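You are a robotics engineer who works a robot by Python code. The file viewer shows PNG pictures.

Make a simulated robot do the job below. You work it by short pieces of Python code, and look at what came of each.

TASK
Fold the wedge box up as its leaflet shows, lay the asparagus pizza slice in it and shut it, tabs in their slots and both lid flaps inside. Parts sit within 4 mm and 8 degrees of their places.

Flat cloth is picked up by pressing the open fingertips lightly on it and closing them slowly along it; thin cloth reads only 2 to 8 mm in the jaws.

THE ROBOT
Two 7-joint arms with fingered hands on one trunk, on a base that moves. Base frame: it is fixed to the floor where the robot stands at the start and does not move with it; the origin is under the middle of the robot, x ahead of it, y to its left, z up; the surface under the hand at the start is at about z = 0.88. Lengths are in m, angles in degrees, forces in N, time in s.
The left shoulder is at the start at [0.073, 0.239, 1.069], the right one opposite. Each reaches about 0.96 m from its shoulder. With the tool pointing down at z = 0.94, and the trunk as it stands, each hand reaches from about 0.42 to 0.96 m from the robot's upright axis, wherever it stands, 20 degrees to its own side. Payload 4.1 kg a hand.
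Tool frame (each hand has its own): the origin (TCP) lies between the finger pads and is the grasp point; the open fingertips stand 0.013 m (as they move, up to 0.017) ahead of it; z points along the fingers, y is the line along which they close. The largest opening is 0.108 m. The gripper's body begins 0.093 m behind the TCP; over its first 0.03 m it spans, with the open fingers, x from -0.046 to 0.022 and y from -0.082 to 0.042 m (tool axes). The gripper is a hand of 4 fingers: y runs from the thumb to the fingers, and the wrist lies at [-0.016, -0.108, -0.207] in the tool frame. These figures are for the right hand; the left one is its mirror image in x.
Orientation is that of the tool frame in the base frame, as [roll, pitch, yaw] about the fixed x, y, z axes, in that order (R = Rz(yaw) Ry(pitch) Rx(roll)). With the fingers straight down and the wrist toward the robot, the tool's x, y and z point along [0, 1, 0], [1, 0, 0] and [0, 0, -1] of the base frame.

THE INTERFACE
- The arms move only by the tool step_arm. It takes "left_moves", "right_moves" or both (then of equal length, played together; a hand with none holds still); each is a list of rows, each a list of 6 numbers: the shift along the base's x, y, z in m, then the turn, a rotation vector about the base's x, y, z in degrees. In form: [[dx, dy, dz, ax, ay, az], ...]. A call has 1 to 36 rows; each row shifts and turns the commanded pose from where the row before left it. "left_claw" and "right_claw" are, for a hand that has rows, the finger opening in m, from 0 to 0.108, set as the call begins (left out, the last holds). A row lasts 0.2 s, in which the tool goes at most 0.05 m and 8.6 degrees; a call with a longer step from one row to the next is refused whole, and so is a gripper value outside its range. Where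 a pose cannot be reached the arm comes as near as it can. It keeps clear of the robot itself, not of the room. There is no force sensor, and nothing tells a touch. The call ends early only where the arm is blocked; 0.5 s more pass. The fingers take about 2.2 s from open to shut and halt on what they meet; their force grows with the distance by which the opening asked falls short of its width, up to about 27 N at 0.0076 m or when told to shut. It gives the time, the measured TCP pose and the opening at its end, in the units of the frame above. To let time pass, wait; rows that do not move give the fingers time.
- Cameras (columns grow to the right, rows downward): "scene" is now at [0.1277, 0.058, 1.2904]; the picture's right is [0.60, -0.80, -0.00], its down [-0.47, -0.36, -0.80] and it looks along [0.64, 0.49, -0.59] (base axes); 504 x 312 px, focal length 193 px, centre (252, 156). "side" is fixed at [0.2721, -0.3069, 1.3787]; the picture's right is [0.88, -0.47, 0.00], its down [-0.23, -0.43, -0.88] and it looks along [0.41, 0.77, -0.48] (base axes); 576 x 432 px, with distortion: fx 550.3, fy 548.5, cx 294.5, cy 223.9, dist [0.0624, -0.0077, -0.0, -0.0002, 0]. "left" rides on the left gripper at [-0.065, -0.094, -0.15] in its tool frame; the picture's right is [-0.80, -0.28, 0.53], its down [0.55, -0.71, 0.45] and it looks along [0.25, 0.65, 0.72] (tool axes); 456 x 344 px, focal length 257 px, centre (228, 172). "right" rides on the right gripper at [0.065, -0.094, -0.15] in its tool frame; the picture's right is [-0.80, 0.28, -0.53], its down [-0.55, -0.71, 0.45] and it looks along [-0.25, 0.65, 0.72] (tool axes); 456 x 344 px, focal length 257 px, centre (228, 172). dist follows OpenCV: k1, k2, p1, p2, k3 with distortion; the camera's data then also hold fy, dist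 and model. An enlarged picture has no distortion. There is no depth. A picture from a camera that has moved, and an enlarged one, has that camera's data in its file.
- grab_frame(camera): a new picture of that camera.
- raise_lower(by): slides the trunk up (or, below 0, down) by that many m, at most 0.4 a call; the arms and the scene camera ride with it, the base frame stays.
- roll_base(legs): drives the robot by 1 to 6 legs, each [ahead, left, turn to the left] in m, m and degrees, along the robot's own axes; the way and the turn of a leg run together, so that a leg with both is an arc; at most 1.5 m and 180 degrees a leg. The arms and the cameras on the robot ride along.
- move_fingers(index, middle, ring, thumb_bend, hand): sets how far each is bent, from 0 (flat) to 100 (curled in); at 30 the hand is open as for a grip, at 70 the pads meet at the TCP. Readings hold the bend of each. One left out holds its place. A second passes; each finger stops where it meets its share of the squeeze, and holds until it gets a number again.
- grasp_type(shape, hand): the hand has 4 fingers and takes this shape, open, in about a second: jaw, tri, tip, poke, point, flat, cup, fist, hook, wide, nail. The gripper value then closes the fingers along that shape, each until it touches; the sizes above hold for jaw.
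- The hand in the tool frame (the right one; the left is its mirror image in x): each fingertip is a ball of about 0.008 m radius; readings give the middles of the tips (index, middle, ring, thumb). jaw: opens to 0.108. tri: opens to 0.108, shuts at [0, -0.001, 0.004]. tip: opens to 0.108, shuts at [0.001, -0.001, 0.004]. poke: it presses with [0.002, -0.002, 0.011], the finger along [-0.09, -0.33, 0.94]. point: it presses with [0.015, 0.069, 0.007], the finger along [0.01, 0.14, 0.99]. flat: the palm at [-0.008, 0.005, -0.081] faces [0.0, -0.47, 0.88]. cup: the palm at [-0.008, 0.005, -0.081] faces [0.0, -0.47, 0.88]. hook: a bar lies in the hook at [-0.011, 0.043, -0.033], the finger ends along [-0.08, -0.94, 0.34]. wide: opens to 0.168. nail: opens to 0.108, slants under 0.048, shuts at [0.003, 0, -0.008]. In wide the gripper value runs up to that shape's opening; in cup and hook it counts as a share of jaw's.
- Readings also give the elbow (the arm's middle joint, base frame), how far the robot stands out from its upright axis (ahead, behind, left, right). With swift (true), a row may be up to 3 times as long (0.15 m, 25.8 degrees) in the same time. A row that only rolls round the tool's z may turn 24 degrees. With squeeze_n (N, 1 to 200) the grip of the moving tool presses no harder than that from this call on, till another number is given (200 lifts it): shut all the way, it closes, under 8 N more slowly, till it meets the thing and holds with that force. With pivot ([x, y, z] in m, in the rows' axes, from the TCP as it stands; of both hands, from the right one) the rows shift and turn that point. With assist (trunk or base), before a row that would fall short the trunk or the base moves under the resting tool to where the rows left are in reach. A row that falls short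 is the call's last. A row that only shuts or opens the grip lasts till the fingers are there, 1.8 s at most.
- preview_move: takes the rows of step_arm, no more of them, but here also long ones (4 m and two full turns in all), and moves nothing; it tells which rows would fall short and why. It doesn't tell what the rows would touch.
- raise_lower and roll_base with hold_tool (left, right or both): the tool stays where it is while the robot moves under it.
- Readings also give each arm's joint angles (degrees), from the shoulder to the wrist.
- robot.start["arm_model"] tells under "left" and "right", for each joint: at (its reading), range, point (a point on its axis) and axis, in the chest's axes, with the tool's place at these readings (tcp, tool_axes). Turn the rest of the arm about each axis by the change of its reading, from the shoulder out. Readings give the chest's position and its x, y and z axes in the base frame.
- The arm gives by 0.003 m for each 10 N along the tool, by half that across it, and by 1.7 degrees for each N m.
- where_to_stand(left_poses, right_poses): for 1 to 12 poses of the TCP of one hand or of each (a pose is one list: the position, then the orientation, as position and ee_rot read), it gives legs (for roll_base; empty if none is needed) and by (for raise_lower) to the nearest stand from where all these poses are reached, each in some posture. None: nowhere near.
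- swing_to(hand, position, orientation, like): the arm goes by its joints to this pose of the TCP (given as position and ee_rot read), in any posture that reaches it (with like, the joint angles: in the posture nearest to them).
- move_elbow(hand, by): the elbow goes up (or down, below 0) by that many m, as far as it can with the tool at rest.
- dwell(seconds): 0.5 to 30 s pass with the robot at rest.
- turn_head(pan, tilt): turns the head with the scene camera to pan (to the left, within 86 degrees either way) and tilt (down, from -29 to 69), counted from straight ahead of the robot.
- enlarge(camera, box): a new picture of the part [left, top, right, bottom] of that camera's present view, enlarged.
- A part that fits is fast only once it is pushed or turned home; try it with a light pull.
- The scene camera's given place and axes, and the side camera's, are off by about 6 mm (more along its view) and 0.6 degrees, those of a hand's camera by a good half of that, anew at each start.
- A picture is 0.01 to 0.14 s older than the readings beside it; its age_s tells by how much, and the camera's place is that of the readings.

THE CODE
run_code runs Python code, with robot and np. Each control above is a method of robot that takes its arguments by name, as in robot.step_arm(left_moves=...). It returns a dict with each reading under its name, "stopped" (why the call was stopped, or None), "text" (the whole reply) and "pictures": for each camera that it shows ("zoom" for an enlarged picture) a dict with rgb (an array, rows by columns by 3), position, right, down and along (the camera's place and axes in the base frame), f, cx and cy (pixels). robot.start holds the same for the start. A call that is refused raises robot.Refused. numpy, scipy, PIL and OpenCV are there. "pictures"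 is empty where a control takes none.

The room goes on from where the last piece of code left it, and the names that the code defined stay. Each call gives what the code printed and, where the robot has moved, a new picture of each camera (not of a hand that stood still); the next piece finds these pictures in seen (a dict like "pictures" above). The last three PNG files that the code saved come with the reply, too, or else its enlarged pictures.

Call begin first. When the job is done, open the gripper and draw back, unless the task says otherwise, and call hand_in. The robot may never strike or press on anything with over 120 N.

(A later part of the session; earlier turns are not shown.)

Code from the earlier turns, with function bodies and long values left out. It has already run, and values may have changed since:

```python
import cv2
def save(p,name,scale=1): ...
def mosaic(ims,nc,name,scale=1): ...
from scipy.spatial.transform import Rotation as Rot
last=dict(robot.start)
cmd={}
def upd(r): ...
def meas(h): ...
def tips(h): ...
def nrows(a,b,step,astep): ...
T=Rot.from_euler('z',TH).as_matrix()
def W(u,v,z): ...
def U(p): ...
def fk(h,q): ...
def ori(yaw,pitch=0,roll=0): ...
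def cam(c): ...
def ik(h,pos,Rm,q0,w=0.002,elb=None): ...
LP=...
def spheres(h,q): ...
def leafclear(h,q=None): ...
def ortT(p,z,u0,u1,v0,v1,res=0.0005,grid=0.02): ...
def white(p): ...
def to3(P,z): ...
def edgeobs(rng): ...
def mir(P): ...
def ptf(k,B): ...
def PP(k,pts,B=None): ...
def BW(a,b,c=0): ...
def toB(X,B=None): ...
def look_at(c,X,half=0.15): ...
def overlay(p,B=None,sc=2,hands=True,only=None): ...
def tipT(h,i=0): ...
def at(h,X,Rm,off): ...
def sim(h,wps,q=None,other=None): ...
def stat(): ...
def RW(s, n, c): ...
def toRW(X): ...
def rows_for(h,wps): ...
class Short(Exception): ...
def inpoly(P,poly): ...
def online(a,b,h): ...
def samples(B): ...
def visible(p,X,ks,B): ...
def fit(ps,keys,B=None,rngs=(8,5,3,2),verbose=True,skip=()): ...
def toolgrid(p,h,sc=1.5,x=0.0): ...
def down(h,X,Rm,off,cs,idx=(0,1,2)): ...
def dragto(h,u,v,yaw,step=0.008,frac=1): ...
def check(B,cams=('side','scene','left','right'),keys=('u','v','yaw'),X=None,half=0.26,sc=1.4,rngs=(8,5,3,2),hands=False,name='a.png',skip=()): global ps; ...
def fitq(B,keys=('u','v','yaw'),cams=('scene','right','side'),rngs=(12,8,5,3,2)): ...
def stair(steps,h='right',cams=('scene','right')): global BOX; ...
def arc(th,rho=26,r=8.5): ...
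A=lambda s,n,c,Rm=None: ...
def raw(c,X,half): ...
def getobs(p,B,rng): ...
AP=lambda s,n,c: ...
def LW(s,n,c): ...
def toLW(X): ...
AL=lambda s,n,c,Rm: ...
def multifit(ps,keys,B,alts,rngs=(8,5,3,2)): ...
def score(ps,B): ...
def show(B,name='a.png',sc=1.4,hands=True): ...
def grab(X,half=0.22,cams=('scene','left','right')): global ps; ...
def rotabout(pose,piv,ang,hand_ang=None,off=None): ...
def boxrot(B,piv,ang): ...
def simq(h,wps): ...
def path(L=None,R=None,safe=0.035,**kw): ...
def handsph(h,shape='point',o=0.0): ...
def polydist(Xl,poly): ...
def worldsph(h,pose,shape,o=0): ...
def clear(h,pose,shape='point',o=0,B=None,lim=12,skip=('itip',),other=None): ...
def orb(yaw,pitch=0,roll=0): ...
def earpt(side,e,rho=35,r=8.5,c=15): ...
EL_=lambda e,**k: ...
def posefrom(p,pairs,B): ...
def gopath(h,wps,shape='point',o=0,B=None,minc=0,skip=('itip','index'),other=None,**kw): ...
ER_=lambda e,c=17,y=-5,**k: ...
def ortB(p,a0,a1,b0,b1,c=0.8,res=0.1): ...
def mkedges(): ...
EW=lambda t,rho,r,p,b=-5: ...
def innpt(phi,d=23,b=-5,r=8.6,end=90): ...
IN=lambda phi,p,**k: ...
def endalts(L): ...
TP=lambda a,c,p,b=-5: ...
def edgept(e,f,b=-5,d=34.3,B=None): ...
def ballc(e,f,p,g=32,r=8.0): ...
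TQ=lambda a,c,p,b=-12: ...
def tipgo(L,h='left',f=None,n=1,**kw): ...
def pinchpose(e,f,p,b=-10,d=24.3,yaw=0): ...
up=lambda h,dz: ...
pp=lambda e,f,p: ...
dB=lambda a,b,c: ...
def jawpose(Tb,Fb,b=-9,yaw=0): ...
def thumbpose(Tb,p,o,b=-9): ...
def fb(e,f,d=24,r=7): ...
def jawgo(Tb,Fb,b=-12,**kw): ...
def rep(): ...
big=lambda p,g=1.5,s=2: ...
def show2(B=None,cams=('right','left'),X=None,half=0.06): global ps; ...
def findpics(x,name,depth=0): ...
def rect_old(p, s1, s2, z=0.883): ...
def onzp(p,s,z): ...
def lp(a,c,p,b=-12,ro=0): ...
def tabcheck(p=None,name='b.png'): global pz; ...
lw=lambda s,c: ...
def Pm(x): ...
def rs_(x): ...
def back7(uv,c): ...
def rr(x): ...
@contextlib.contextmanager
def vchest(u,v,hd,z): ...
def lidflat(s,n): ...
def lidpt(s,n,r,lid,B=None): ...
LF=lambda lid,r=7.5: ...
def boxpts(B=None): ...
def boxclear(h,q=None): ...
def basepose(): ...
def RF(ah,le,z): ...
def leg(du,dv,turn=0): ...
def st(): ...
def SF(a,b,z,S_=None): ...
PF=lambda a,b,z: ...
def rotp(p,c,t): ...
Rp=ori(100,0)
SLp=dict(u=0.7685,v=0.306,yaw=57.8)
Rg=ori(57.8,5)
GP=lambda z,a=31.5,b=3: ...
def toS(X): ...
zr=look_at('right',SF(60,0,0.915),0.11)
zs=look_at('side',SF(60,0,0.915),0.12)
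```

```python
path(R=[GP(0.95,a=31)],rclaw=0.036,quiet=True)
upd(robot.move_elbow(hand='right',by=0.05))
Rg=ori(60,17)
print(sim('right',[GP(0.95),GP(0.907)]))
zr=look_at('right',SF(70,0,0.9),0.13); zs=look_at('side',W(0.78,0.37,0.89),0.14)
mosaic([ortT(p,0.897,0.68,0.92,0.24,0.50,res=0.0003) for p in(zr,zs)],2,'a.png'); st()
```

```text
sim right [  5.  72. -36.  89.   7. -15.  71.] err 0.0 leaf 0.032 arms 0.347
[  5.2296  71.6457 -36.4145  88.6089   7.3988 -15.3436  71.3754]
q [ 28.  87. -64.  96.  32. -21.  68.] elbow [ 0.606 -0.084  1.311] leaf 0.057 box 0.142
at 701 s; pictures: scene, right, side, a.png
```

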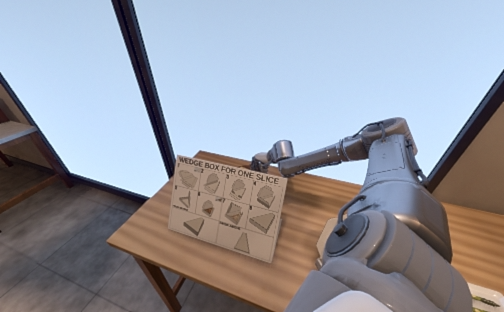

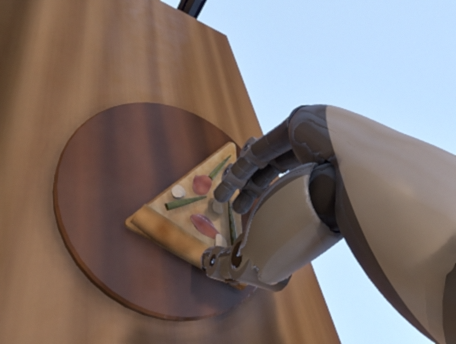

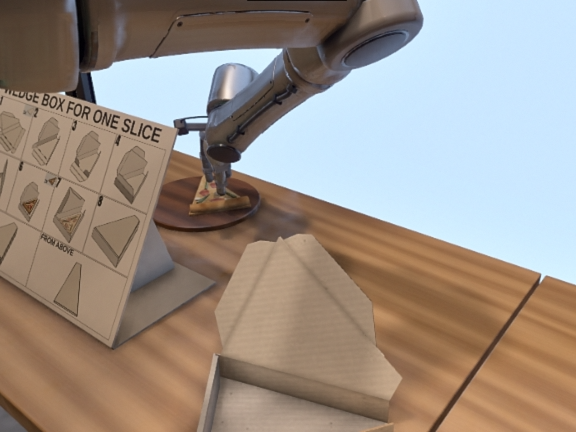

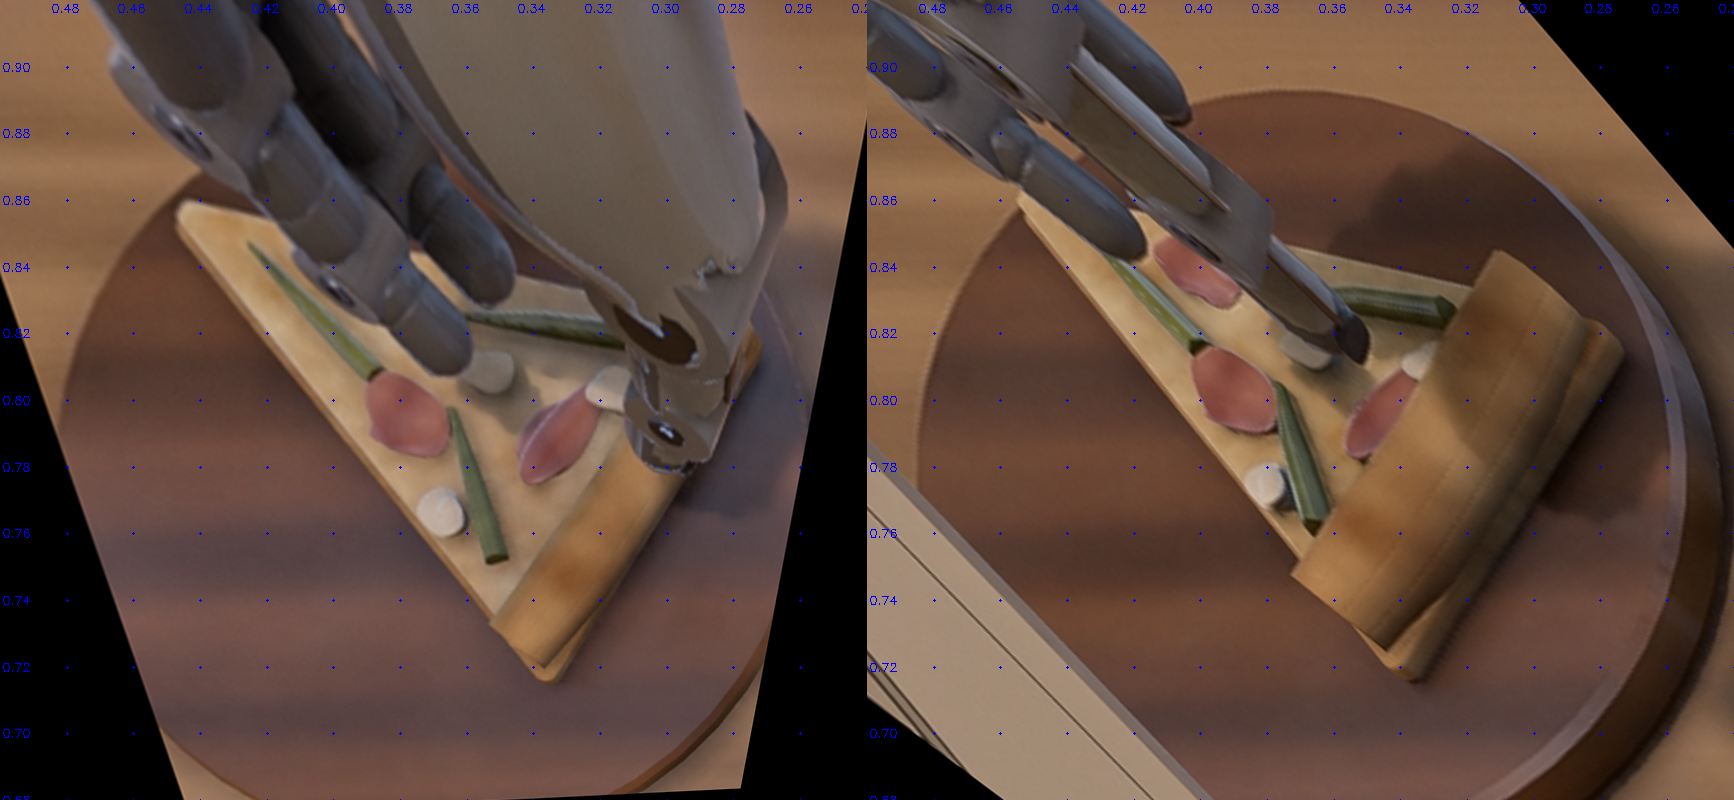

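```python
SLp=dict(u=0.767,v=0.303,yaw=57.8)
for yaw in(58,66):
  Rg=ori(yaw,17)
  for z in(0.95,0.907):
    q,e=ik('right',*GP(z),np.array(last['right_joint angles'],float))
    sp=spheres('right',q); D=np.linalg.norm(sp[:,None,:3]-LP[None],axis=2)-sp[:,3:4]
    o=np.argsort(D.min(1))[:3]; print(yaw,z,q.round(0),round(boxclear('right',q),3),[(int(i),sp[i].round(3).tolist(),LP[D[i].argmin()].round(3).tolist(),D[i].min().round(3)) for i in o])
save(big(cam('right'),1.2,2),'a.png')
```

```text
58 0.95 [  5.  78. -36.  95.   9. -20.  76.] 0.064 [(30, [0.63, 0.232, 1.074, 0.025], [0.573, 0.226, 1.06], np.float64(0.035)), (31, [0.644, 0.234, 1.066, 0.025], [0.573, 0.226, 1.06], np.float64(0.047)), (16, [0.677, 0.103, 1.133, 0.055], [0.566, 0.147, 1.12], np.float64(0.065))]
58 0.907 [  4.  71. -35.  90.   7. -18.  72.] 0.024 [(30, [0.63, 0.232, 1.031, 0.025], [0.578, 0.226, 1.022], np.float64(0.028)), (31, [0.644, 0.234, 1.023, 0.025], [0.58, 0.226, 1.01], np.float64(0.04)), (16, [0.674, 0.104, 1.09, 0.055], [0.573, 0.147, 1.071], np.float64(0.056))]
66 0.95 [  6.  79. -39.  93.  16. -10.  66.] 0.076 [(30, [0.643, 0.213, 1.074, 0.025], [0.573, 0.206, 1.059], np.float64(0.047)), (31, [0.656, 0.217, 1.066, 0.025], [0.573, 0.206, 1.059], np.float64(0.059)), (16, [0.694, 0.097, 1.136, 0.055], [0.566, 0.147, 1.12], np.float64(0.084))]
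66 0.907 [  6.  73. -38.  88.  15.  -9.  62.] 0.039 [(30, [0.643, 0.213, 1.031, 0.025], [0.579, 0.206, 1.022], np.float64(0.04)), (31, [0.656, 0.217, 1.023, 0.025], [0.581, 0.206, 1.009], np.float64(0.052)), (16, [0.692, 0.098, 1.093, 0.055], [0.573, 0.147, 1.071], np.float64(0.076))]
at 701 s; pictures: a.png
```

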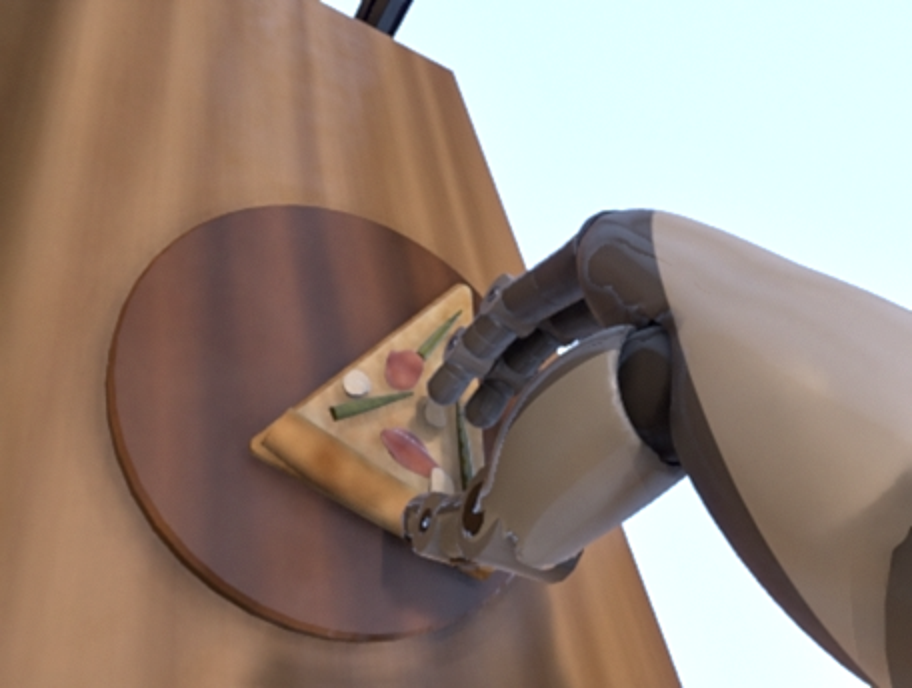

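```python
Rg=ori(60,17)
path(R=[GP(0.94)],quiet=True,safe=0.02); st()
upd(robot.move_elbow(hand='right',by=0.05)); st()
for z in(0.918,0.912,0.909):
    path(R=[GP(z,a=30)],rclaw=0.032,quiet=True,safe=0.015); print(z,[toS(x).round(1).tolist() for x in tips('right')],((meas('right')[0]-cmd['right'][0])*1000).round(1))
st()
zr=look_at('right',SF(35,0,0.905),0.08); zs=look_at('side',SF(35,0,0.905),0.09); mosaic([big(zr,1.3,2),big(zs,1.3,1.6)],2,'a.png')
```

```text
q [  6.  78. -39.  92.   4. -15.  80.] elbow [ 0.582 -0.13   1.239] leaf 0.037 box 0.064
q [ 17.  84. -57.  84. -40.  -8. 132.] elbow [ 0.599 -0.105  1.281] leaf 0.037 box 0.115
0.918 [[52.2, 10.3, 29.2], [53.3, -8.5, 31.1], [52.4, -25.2, 33.9], [7.4, -1.6, 16.5]] [ 1.7 -1.3  1.3]
0.912 [[50.9, 11.4, 23.8], [52.0, -7.5, 25.7], [51.1, -24.1, 28.5], [5.9, -0.0, 12.3]] [ 0.4 -2.4  1.9]
0.909 [[51.3, 11.2, 23.3], [52.4, -7.6, 25.1], [51.5, -24.3, 27.9], [6.8, -0.4, 12.5]] [ 0.6 -2.   4.4]
q [ 14.  80. -53.  80. -41.  -6. 130.] elbow [ 0.595 -0.106  1.254] leaf 0.032 box 0.087
at 705 s; pictures: scene, right, side, a.png
```

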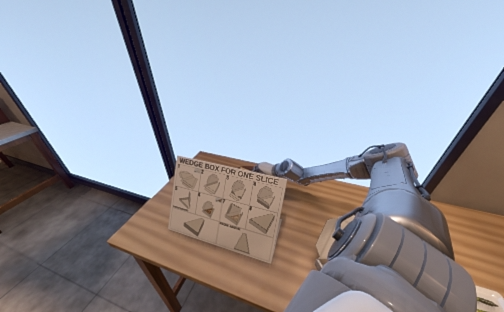

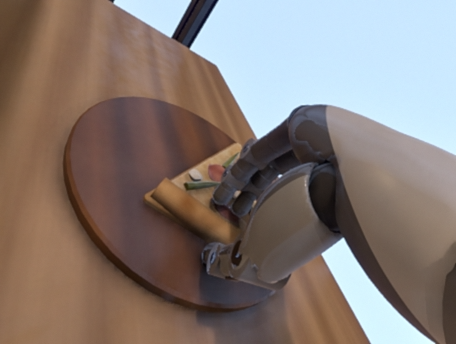

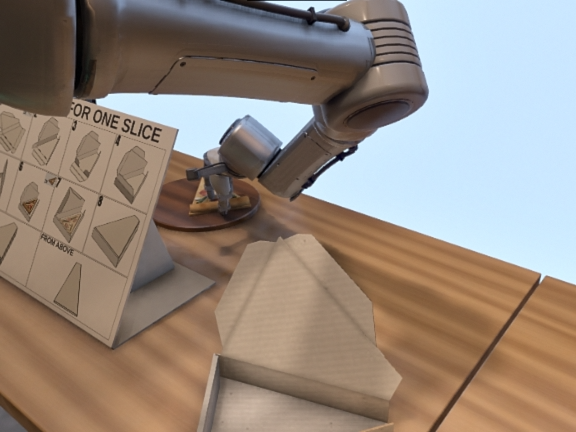

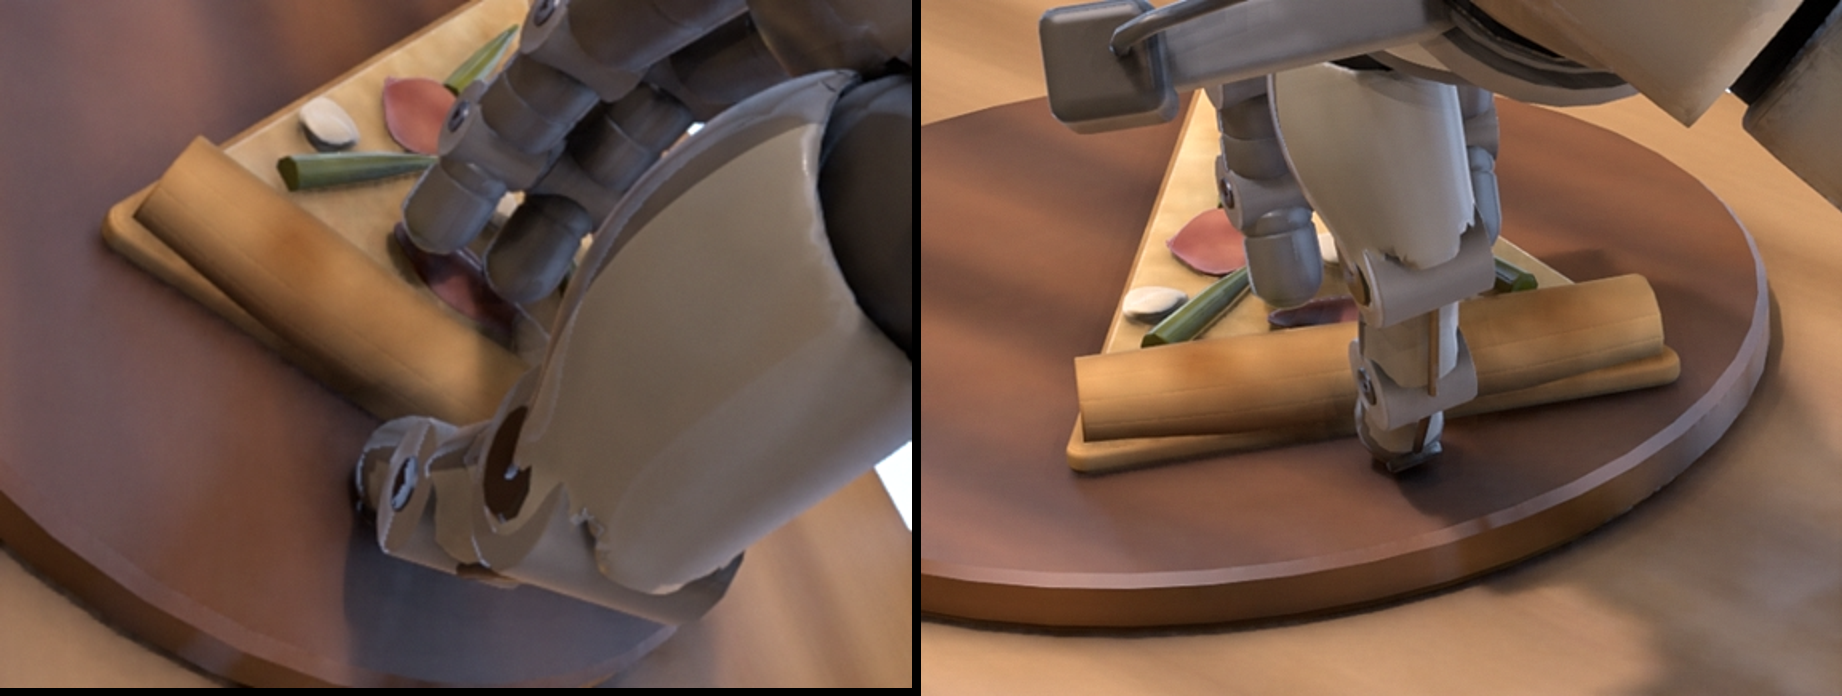

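```python
Rg=ori(59,8.5)
path(R=[GP(0.914,a=30),GP(0.907,a=29.5)],rclaw=0.032,step=0.004,quiet=True,safe=0.015)
def srep(tag=''): print(tag,last['right_opening'],[toS(x).round(1).tolist() for x in tips('right')],((meas('right')[0]-cmd['right'][0])*1000).round(1))
srep('down')
path(R=[GP(0.906,a=29.5)],rclaw=0.0,squeeze_n=18,quiet=True,safe=0.015); upd(robot.dwell(seconds=0.6)); srep('shut')
ims=[big(look_at('side',SF(40,0,0.905),0.09),1.3,1.5)]
for z in(0.913,0.920,0.930):
    path(R=[GP(z,a=29.5)],step=0.003,quiet=True,safe=0.015); srep(z); ims.append(big(look_at('side',SF(40,0,0.905),0.09),1.3,1.5))
mosaic(ims,2,'a.png'); st()
```

```text
down 0.0321 [[52.0, 10.9, 18.7], [53.1, -8.9, 19.7], [52.2, -25.5, 22.7], [4.6, -0.5, 12.4]] [ 1.5 -1.   4.3]
shut 0.0184 [[46.6, 11.2, 17.7], [45.6, -8.3, 17.8], [42.4, -24.8, 21.2], [12.4, 0.6, 14.6]] [1.3 1.8 6.2]
0.913 0.0165 [[44.5, 12.0, 20.3], [44.6, -6.5, 19.4], [41.5, -24.3, 23.4], [11.3, 1.0, 15.5]] [0.7 0.5 0.8]
0.92 0.0142 [[43.4, 11.9, 26.7], [42.5, -7.3, 26.2], [39.6, -25.2, 29.6], [12.3, 0.8, 22.4]] [ 0.6 -0.7  0.2]
0.93 0.0143 [[44.2, 11.2, 36.4], [43.1, -8.9, 36.8], [40.2, -26.8, 40.3], [12.5, 0.3, 33.6]] [ 2.3 -0.3  0.9]
q [ 40.  87. -87.  85. -25.  -7. 129.] elbow [ 0.61  -0.063  1.328] leaf 0.045 box 0.157
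at 711 s; pictures: scene, right, side, a.png
```

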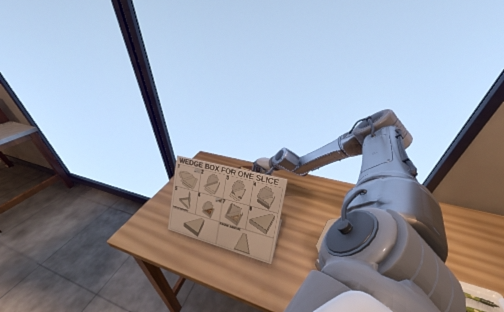

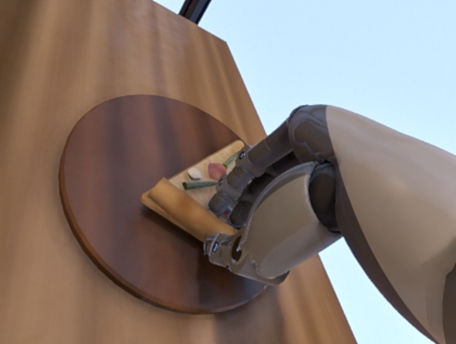

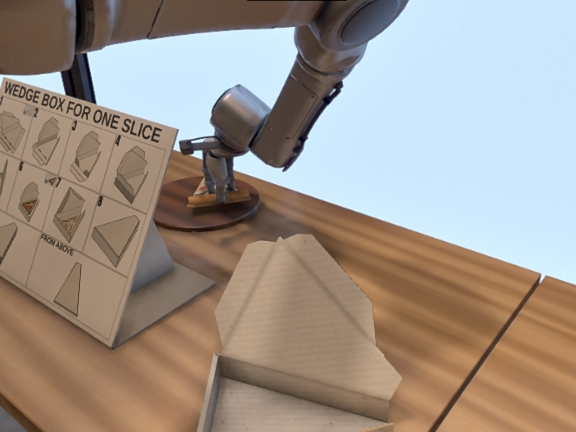

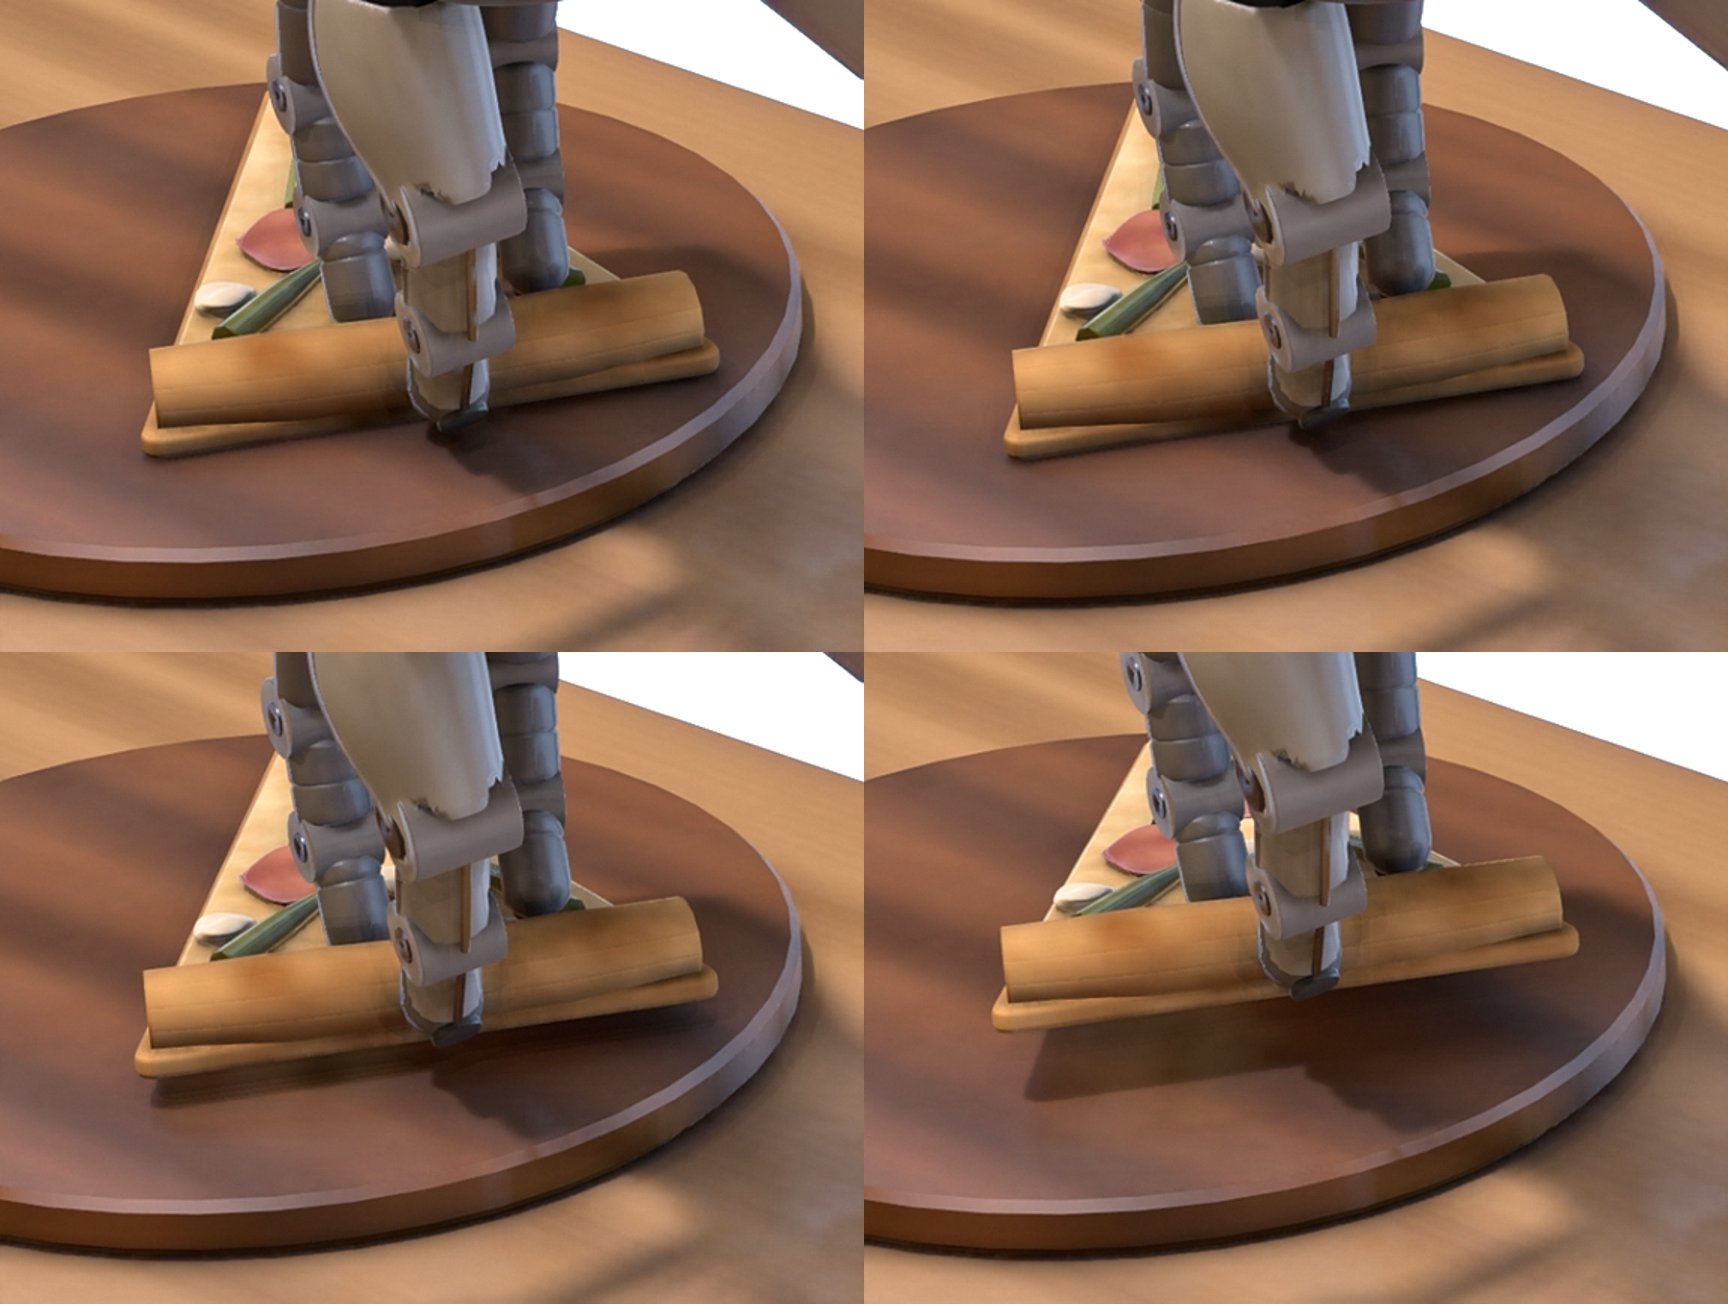

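```python
ims=[]
for z in(0.942,0.956):
    path(R=[GP(z,a=29.5)],step=0.003,quiet=True,safe=0.015); srep(z); ims.append(big(look_at('right',SF(90,0,0.92),0.12),1.3,2))
upd(robot.dwell(seconds=2)); srep('wait')
zr=look_at('right',SF(90,0,0.92),0.12); zs=look_at('side',SF(60,0,0.92),0.12)
mosaic(ims+[big(zr,1.3,2),big(zs,1.3,1.58)],2,'a.png'); st()
```

```text
0.942 0.0147 [[42.9, 12.3, 47.7], [42.2, -7.1, 48.1], [37.9, -25.8, 52.5], [11.8, 2.0, 45.1]] [ 0.3 -0.9  0.2]
0.956 0.0147 [[43.9, 11.6, 62.4], [43.2, -7.7, 62.8], [39.1, -25.7, 65.9], [14.6, 1.3, 60.5]] [ 1.1 -0.   0.9]
wait 0.0147 [[43.9, 11.7, 62.3], [43.2, -7.6, 62.7], [38.1, -26.2, 66.3], [14.6, 1.4, 60.4]] [ 1.  -0.   0.8]
q [ 46.  90. -92.  88. -21.  -8. 127.] elbow [ 0.612 -0.066  1.353] leaf 0.049 box 0.176
at 716 s; pictures: scene, right, side, a.png
```

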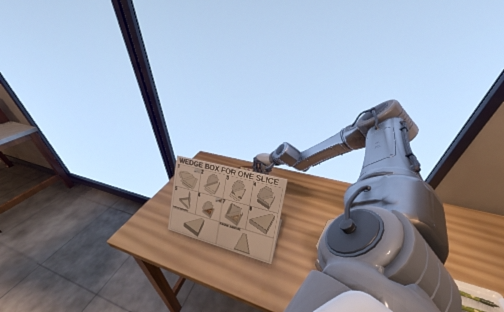

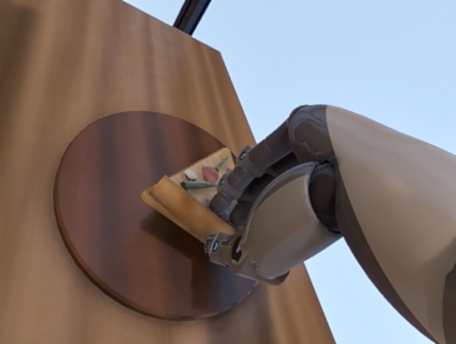

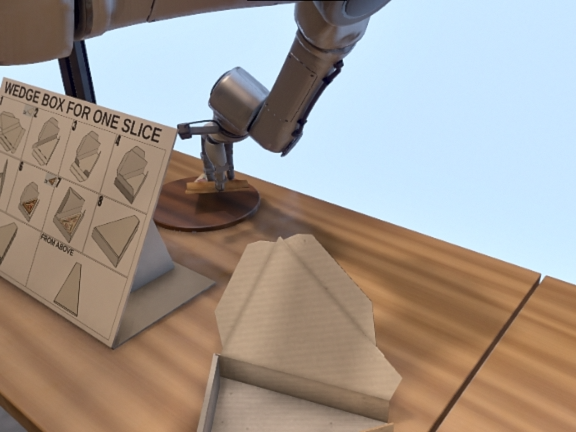

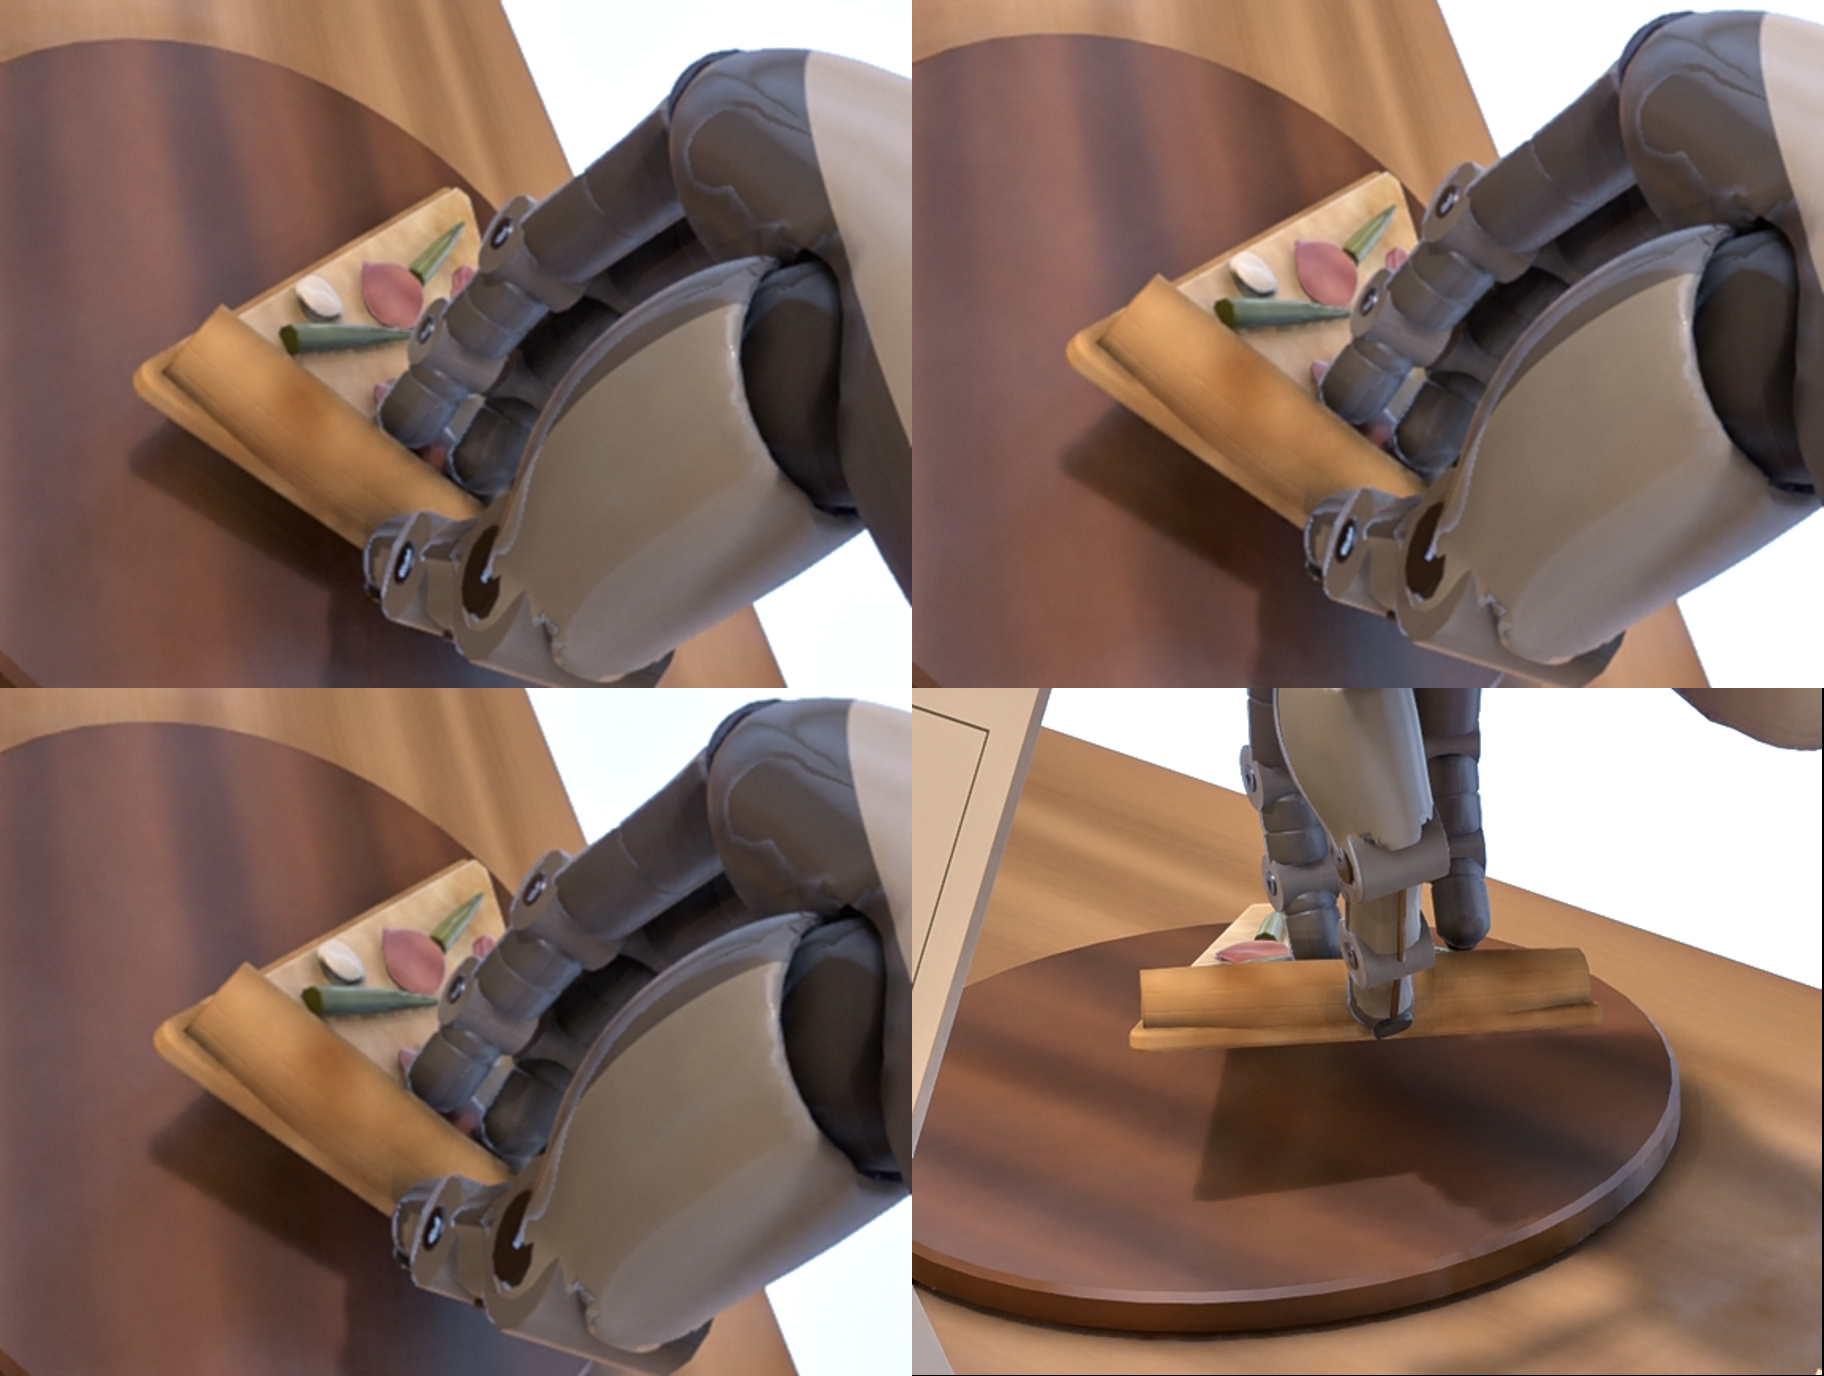

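```python
wA=[(W(0.785,0.27,1.0),ori(62,8.5)),(W(0.78,0.15,1.08),ori(62,6)),(W(0.70,0.02,1.16),ori(55,5)),(W(0.62,-0.06,1.17),ori(40,5))]
def simv(h,seq,q=None,pr=True):
    """seq of (base(u,v,hd,z), pose)"""
    q=np.array(last[h+'_joint angles'] if q is None else q,float); b0=np.array([*basepose(),last['chest position'][2]]); cur=cmd[h]
    for b1,w in seq:
        b1=b0 if b1 is None else np.array(b1,float)
        n=max(nrows(cur,w,0.04,10),int(np.abs(b1-b0)[2]/8)+1,int(np.linalg.norm((b1-b0)[:2])/0.04)+1); rv=Rot.from_matrix(w[1]@cur[1].T).as_rotvec(); o=[]
        for t in np.arange(1,n+1)/n:
            with vchest(*(b0+(b1-b0)*t)):
                q,e=ik(h,cur[0]+(w[0]-cur[0])*t,Rot.from_rotvec(rv*t).as_matrix()@cur[1],q); o.append((e,leafclear(h,q),boxclear(h,q))); el=U(fk(h,q)[2][3])
        o=np.array(o)
        if pr: print(b1.round(2),U(w[0]).round(2),q.round(0),'err',o[:,0].max().round(2),'leaf',o[:,1].min().round(3),'box',o[:,2].min().round(3),'elb',el.round(2))
        b0=b1; cur=w
    return q
wP=(BW(55,3,22),orb(0,8.5))
for bb in[(-0.25,0.0,0,1.33),(-0.22,0.1,-15,1.33)]:
    simv('right',[(None,w) for w in wA]+[((-0.15,0.03,40,1.33),wA[-1]),(bb,wA[-1]),(None,(W(0.50,-0.08,1.17),ori(0,5))),(None,(W(0.40,-0.10,1.14),ori(-45,8.5))),(None,wP)]); print()
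```

```text
[-0.02  0.03 64.5   1.34] [0.79 0.27 1.  ] [ 34.  96. -77.  88. -21.   2. 123.] err 0.0 leaf 0.062 box 0.183 elb [ 0.6  -0.11  1.37]
[-0.02  0.03 64.5   1.34] [0.78 0.15 1.08] [  70.  117. -118.  102.    3.    8.   96.] err 0.06 leaf 0.076 box 0.196 elb [ 0.55 -0.18  1.46]
[-0.02  0.03 64.5   1.34] [0.7  0.02 1.16] [  56.  142. -108.  119.   -4.   12.  102.] err 0.0 leaf 0.13 box 0.194 elb [ 0.42 -0.27  1.54]
[-0.02  0.03 64.5   1.34] [ 0.62 -0.06  1.17] [  28.  145. -104.  130.  -60.  -24.  170.] err 6.81 leaf 0.171 box 0.126 elb [ 0.41 -0.21  1.61]
[-0.15  0.03 40.    1.33] [ 0.62 -0.06  1.17] [ 11. 115. -34.  98. -59.  24. 170.] err 1.9 leaf 0.208 box 0.168 elb [ 0.3  -0.36  1.48]
[-0.25  0.    0.    1.33] [ 0.62 -0.06  1.17] [  95.   29. -111.   33.  -29.   42.  143.] err 0.03 leaf 0.218 box 0.172 elb [ 0.22 -0.28  1.39]
[-0.25  0.    0.    1.33] [ 0.5  -0.08  1.17] [ 126.   32. -145.  101.   58.  -25.  119.] err 3.5 leaf 0.217 box 0.16 elb [ 0.15 -0.25  1.58]
[-0.25  0.    0.    1.33] [ 0.4  -0.1   1.14] [ 132.   21. -141.  114.   85.  -55.  151.] err 0.0 leaf 0.238 box 0.172 elb [ 0.14 -0.16  1.6 ]
[-0.25  0.    0.    1.33] [ 0.44 -0.08  0.9 ] [ 103.    5. -145.   86.   81.  -57.  160.] err 0.0 leaf 0.091 box 0.063 elb [ 0.21 -0.12  1.38]

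[-0.02  0.03 64.5   1.34] [0.79 0.27 1.  ] [ 34.  96. -77.  88. -21.   2. 123.] err 0.0 leaf 0.062 box 0.183 elb [ 0.6  -0.11  1.37]
[-0.02  0.03 64.5   1.34] [0.78 0.15 1.08] [  70.  117. -118.  102.    3.    8.   96.] err 0.06 leaf 0.076 box 0.196 elb [ 0.55 -0.18  1.46]
[-0.02  0.03 64.5   1.34] [0.7  0.02 1.16] [  56.  142. -108.  119.   -4.   12.  102.] err 0.0 leaf 0.13 box 0.194 elb [ 0.42 -0.27  1.54]
[-0.02  0.03 64.5   1.34] [ 0.62 -0.06  1.17] [  28.  145. -104.  130.  -60.  -24.  170.] err 6.81 leaf 0.171 box 0.126 elb [ 0.41 -0.21  1.61]
[-0.15  0.03 40.    1.33] [ 0.62 -0.06  1.17] [ 11. 115. -34.  98. -59.  24. 170.] err 1.9 leaf 0.208 box 0.168 elb [ 0.3  -0.36  1.48]
[ -0.22   0.1  -15.     1.33] [ 0.62 -0.06  1.17] [  96.   10. -145.   14.   17.   52.  123.] err 0.23 leaf 0.218 box 0.171 elb [ 0.19 -0.18  1.35]
[ -0.22   0.1  -15.     1.33] [ 0.5  -0.08  1.17] [ 122.   30. -145.   84.   -8.    3.  170.] err 3.49 leaf 0.217 box 0.16 elb [ 0.13 -0.25  1.55]
[ -0.22   0.1  -15.     1.33] [ 0.4  -0.1   1.14] [ 136.   15. -142.  113.   77.  -46.  150.] err 0.0 leaf 0.238 box 0.172 elb [ 0.11 -0.11  1.6 ]
[ -0.22   0.1  -15.     1.33] [ 0.44 -0.08  0.9 ] [ 105.   -0. -145.   86.   74.  -53.  158.] err 0.0 leaf 0.091 box 0.063 elb [ 0.19 -0.1   1.38]
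at 716 s; pictures: none, as the robot has not moved
```

```python
def simv(h,seq,q=None,pr=True):
    """seq of (base(u,v,hd,z) or None, pose, elbow z afterwards or None)"""
    q=np.array(last[h+'_joint angles'] if q is None else q,float); b0=np.array([*basepose(),last['chest position'][2]]); cur=cmd[h]
    for b1,w,ez in seq:
        b1=b0 if b1 is None else np.array(b1,float); w=w or cur
        n=max(nrows(cur,w,0.04,10),int(np.abs(b1-b0)[2]/8)+1,int(np.linalg.norm((b1-b0)[:2])/0.04)+1); rv=Rot.from_matrix(w[1]@cur[1].T).as_rotvec(); o=[]
        for t in np.arange(1,n+1)/n:
            with vchest(*(b0+(b1-b0)*t)):
                q,e=ik(h,cur[0]+(w[0]-cur[0])*t,Rot.from_rotvec(rv*t).as_matrix()@cur[1],q); o.append((e,leafclear(h,q),boxclear(h,q))); el=U(fk(h,q)[2][3])
        o=np.array(o); s=''
        q1=q
        if ez:
            with vchest(*b1):
                for t in(0.25,0.5,0.75,1): q,e=ik(h,w[0],w[1],q,elb=el[2]+(ez-el[2])*t)
                s='-> %s box %.3f'%(q.round(0),boxclear(h,q))
        if pr: print(b1.round(2),U(w[0]).round(2),q1.round(0),'err',o[:,0].max().round(2),'leaf',o[:,1].min().round(3),'box',o[:,2].min().round(3),'elb',el.round(2),s)
        b0=b1; cur=w
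    return q
seq=[(None,(W(0.78,0.285,0.985),ori(60,4)),1.27),(None,(W(0.78,0.16,1.06),ori(60,4)),1.27),(None,(W(0.72,0.04,1.16),ori(55,4)),1.28),((-0.06,0.05,40,1.33),None,1.28),(None,(W(0.62,-0.05,1.17),ori(30,4)),1.25),((-0.17,0.08,10,1.33),None,1.25),(None,(W(0.50,-0.09,1.17),ori(-5,4)),1.2),((-0.22,0.12,-15,1.33),None,1.2),(None,(W(0.40,-0.10,1.14),ori(-45,8.5)),1.15),(None,wP,None)]
simv('right',seq)
```

```text
[-0.02  0.03 64.5   1.34] [0.78 0.29 0.98] [  61.   94. -109.   87.  -19.    1.  128.] err 0.0 leaf 0.062 box 0.193 elb [ 0.61 -0.06  1.39] -> [ 32.  92. -65.  79. -70.  17. 170.] box 0.197
[-0.02  0.03 64.5   1.34] [0.78 0.16 1.06] [  50.  114. -100.  103.   13.    3.   90.] err 0.03 leaf 0.075 box 0.202 elb [ 0.56 -0.16  1.46] -> [  99.  114. -145.   95.  -21.    9.  120.] box 0.204
[-0.02  0.03 64.5   1.34] [0.72 0.04 1.16] [  74.  139. -111.  107.  -45.   23.  141.] err 0.0 leaf 0.114 box 0.198 elb [ 0.44 -0.28  1.49] -> [ 106.  145. -120.  103.  -74.   43.  160.] box 0.218
[-0.06  0.05 40.    1.33] [0.72 0.04 1.16] [ 105.  101. -129.   93.  -50.   27.  150.] err 0.0 leaf 0.195 box 0.218 elb [ 0.45 -0.3   1.47] -> [ 17.  81.  -4.  88. -91.  62. 168.] box 0.218
[-0.06  0.05 40.    1.33] [ 0.62 -0.05  1.17] [ -0. 139. -43. 120. -39.  -1. 170.] err 0.13 leaf 0.192 box 0.172 elb [ 0.34 -0.28  1.6 ] -> [ 138.  133. -145.  138.   55.  -59.   50.] box 0.172
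[-0.17  0.08 10.    1.33] [ 0.62 -0.05  1.17] [ 115.   61. -135.  100.   75.  -15.   57.] err 0.0 leaf 0.211 box 0.172 elb [ 0.27 -0.29  1.53] -> [ 56.  54. -39.  98.  59. -71.  28.] box 0.172
[-0.17  0.08 10.    1.33] [ 0.5  -0.09  1.17] [ 47.  59. -37. 127.  41. -99.  74.] err 0.0 leaf 0.214 box 0.16 elb [ 0.24 -0.38  1.23] -> [  44.   54.  -32.  126.   37. -104.   69.] box 0.171
[ -0.22   0.12 -15.     1.33] [ 0.5  -0.09  1.17] [ 67.  26. -48.  93.  36. -87.  55.] err 0.0 leaf 0.247 box 0.171 elb [ 0.14 -0.29  1.23] -> [ 63.  21. -41.  92.  31. -91.  49.] box 0.171
[ -0.22   0.12 -15.     1.33] [ 0.4  -0.1   1.14] [  75.   33.  -72.  111.   40. -113.  113.] err 0.0 leaf 0.238 box 0.173 elb [ 0.14 -0.32  1.28] -> [  75.   32.  -72.  111.   40. -113.  113.] box 0.206
[ -0.22   0.12 -15.     1.33] [ 0.44 -0.08  0.9 ] [ 63.  18. -87.  81.  26. -95. 122.] err 0.0 leaf 0.091 box 0.063 elb [ 0.13 -0.24  1.17]
at 716 s; pictures: none, as the robot has not moved
```

```python
ref=cam('right')['rgb'].copy()
for by in(-0.05,-0.05):
    r=upd(robot.move_elbow(hand='right',by=by)); st(); srep()
now=cam('right')['rgb']
mosaic([cv2.resize(x[120:290,120:290],(680,680),interpolation=cv2.INTER_CUBIC) for x in(ref,now)],2,'a.png')
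simv('right',seq)
```

```text
q [ 23.  88. -61.  96.  20. -17.  78.] elbow [ 0.605 -0.1    1.307] leaf 0.051 box 0.133
 0.015 [[44.1, 9.9, 63.0], [43.3, -7.5, 62.6], [38.0, -25.0, 66.6], [14.7, 1.5, 60.3]] [0.9 0.1 0.7]
q [ 10.  81. -38.  98.  34. -26.  55.] elbow [ 0.591 -0.118  1.259] leaf 0.05 box 0.097
 0.0123 [[42.1, 11.0, 61.5], [42.4, -6.4, 62.8], [35.1, -25.3, 66.5], [14.5, 1.3, 60.4]] [ 1.1 -0.2  0.8]
[-0.02  0.03 64.4   1.34] [0.78 0.29 0.98] [ 16.  89. -45.  99.  52. -25.  45.] err 0.0 leaf 0.062 box 0.125 elb [ 0.6  -0.11  1.32] -> [  7.  82. -27.  99.  55. -34.  35.] box 0.118
[-0.02  0.03 64.4   1.34] [0.78 0.16 1.06] [ 42. 114. -90. 107.  36.  -1.  69.] err 0.05 leaf 0.075 box 0.146 elb [ 0.56 -0.16  1.46] -> [ 106.  117. -145.  110.   64.  -12.   35.] box 0.204
[-0.02  0.03 64.4   1.34] [0.72 0.04 1.16] [  97.  145. -114.  127.   85.  -38.   12.] err 0.0 leaf 0.114 box 0.198 elb [ 0.43 -0.31  1.41] -> [  99.  145. -115.  126.   85.  -39.   12.] box 0.218
[-0.06  0.05 40.    1.33] [0.72 0.04 1.16] [ 102.  103. -117.  114.   89.  -28.   17.] err 0.0 leaf 0.195 box 0.218 elb [ 0.44 -0.31  1.46] -> [ 13.  81.  -3. 112.  78. -62.  13.] box 0.218
[-0.06  0.05 40.    1.33] [ 0.62 -0.05  1.17] [-18.  74.  28. 137.  59. -78.  43.] err 0.0 leaf 0.192 box 0.172 elb [ 0.36 -0.4   1.24] -> [-19.  75.  28. 137.  59. -76.  44.] box 0.172
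[-0.17  0.08 10.    1.33] [ 0.62 -0.05  1.17] [ 52.  48. -29.  97.  54. -78.  23.] err 0.0 leaf 0.211 box 0.172 elb [ 0.28 -0.31  1.22] -> [ 56.  53. -38.  98.  59. -72.  27.] box 0.172
[-0.17  0.08 10.    1.33] [ 0.5  -0.09  1.17] [  46.   57.  -36.  126.   40. -101.   72.] err 0.0 leaf 0.214 box 0.16 elb [ 0.24 -0.37  1.22] -> [  44.   54.  -32.  126.   37. -104.   69.] box 0.171
[ -0.22   0.12 -15.     1.33] [ 0.5  -0.09  1.17] [ 67.  26. -48.  93.  36. -87.  55.] err 0.0 leaf 0.247 box 0.171 elb [ 0.14 -0.29  1.23] -> [ 63.  21. -41.  92.  31. -91.  49.] box 0.171
[ -0.22   0.12 -15.     1.33] [ 0.4  -0.1   1.14] [  75.   33.  -72.  111.   40. -113.  113.] err 0.0 leaf 0.238 box 0.173 elb [ 0.14 -0.32  1.28] -> [  75.   32.  -72.  111.   40. -113.  113.] box 0.206
[ -0.22   0.12 -15.     1.33] [ 0.44 -0.08  0.9 ] [ 63.  18. -87.  81.  26. -95. 122.] err 0.0 leaf 0.091 box 0.063 elb [ 0.13 -0.24  1.17]
at 719 s; pictures: scene, side, a.png
```

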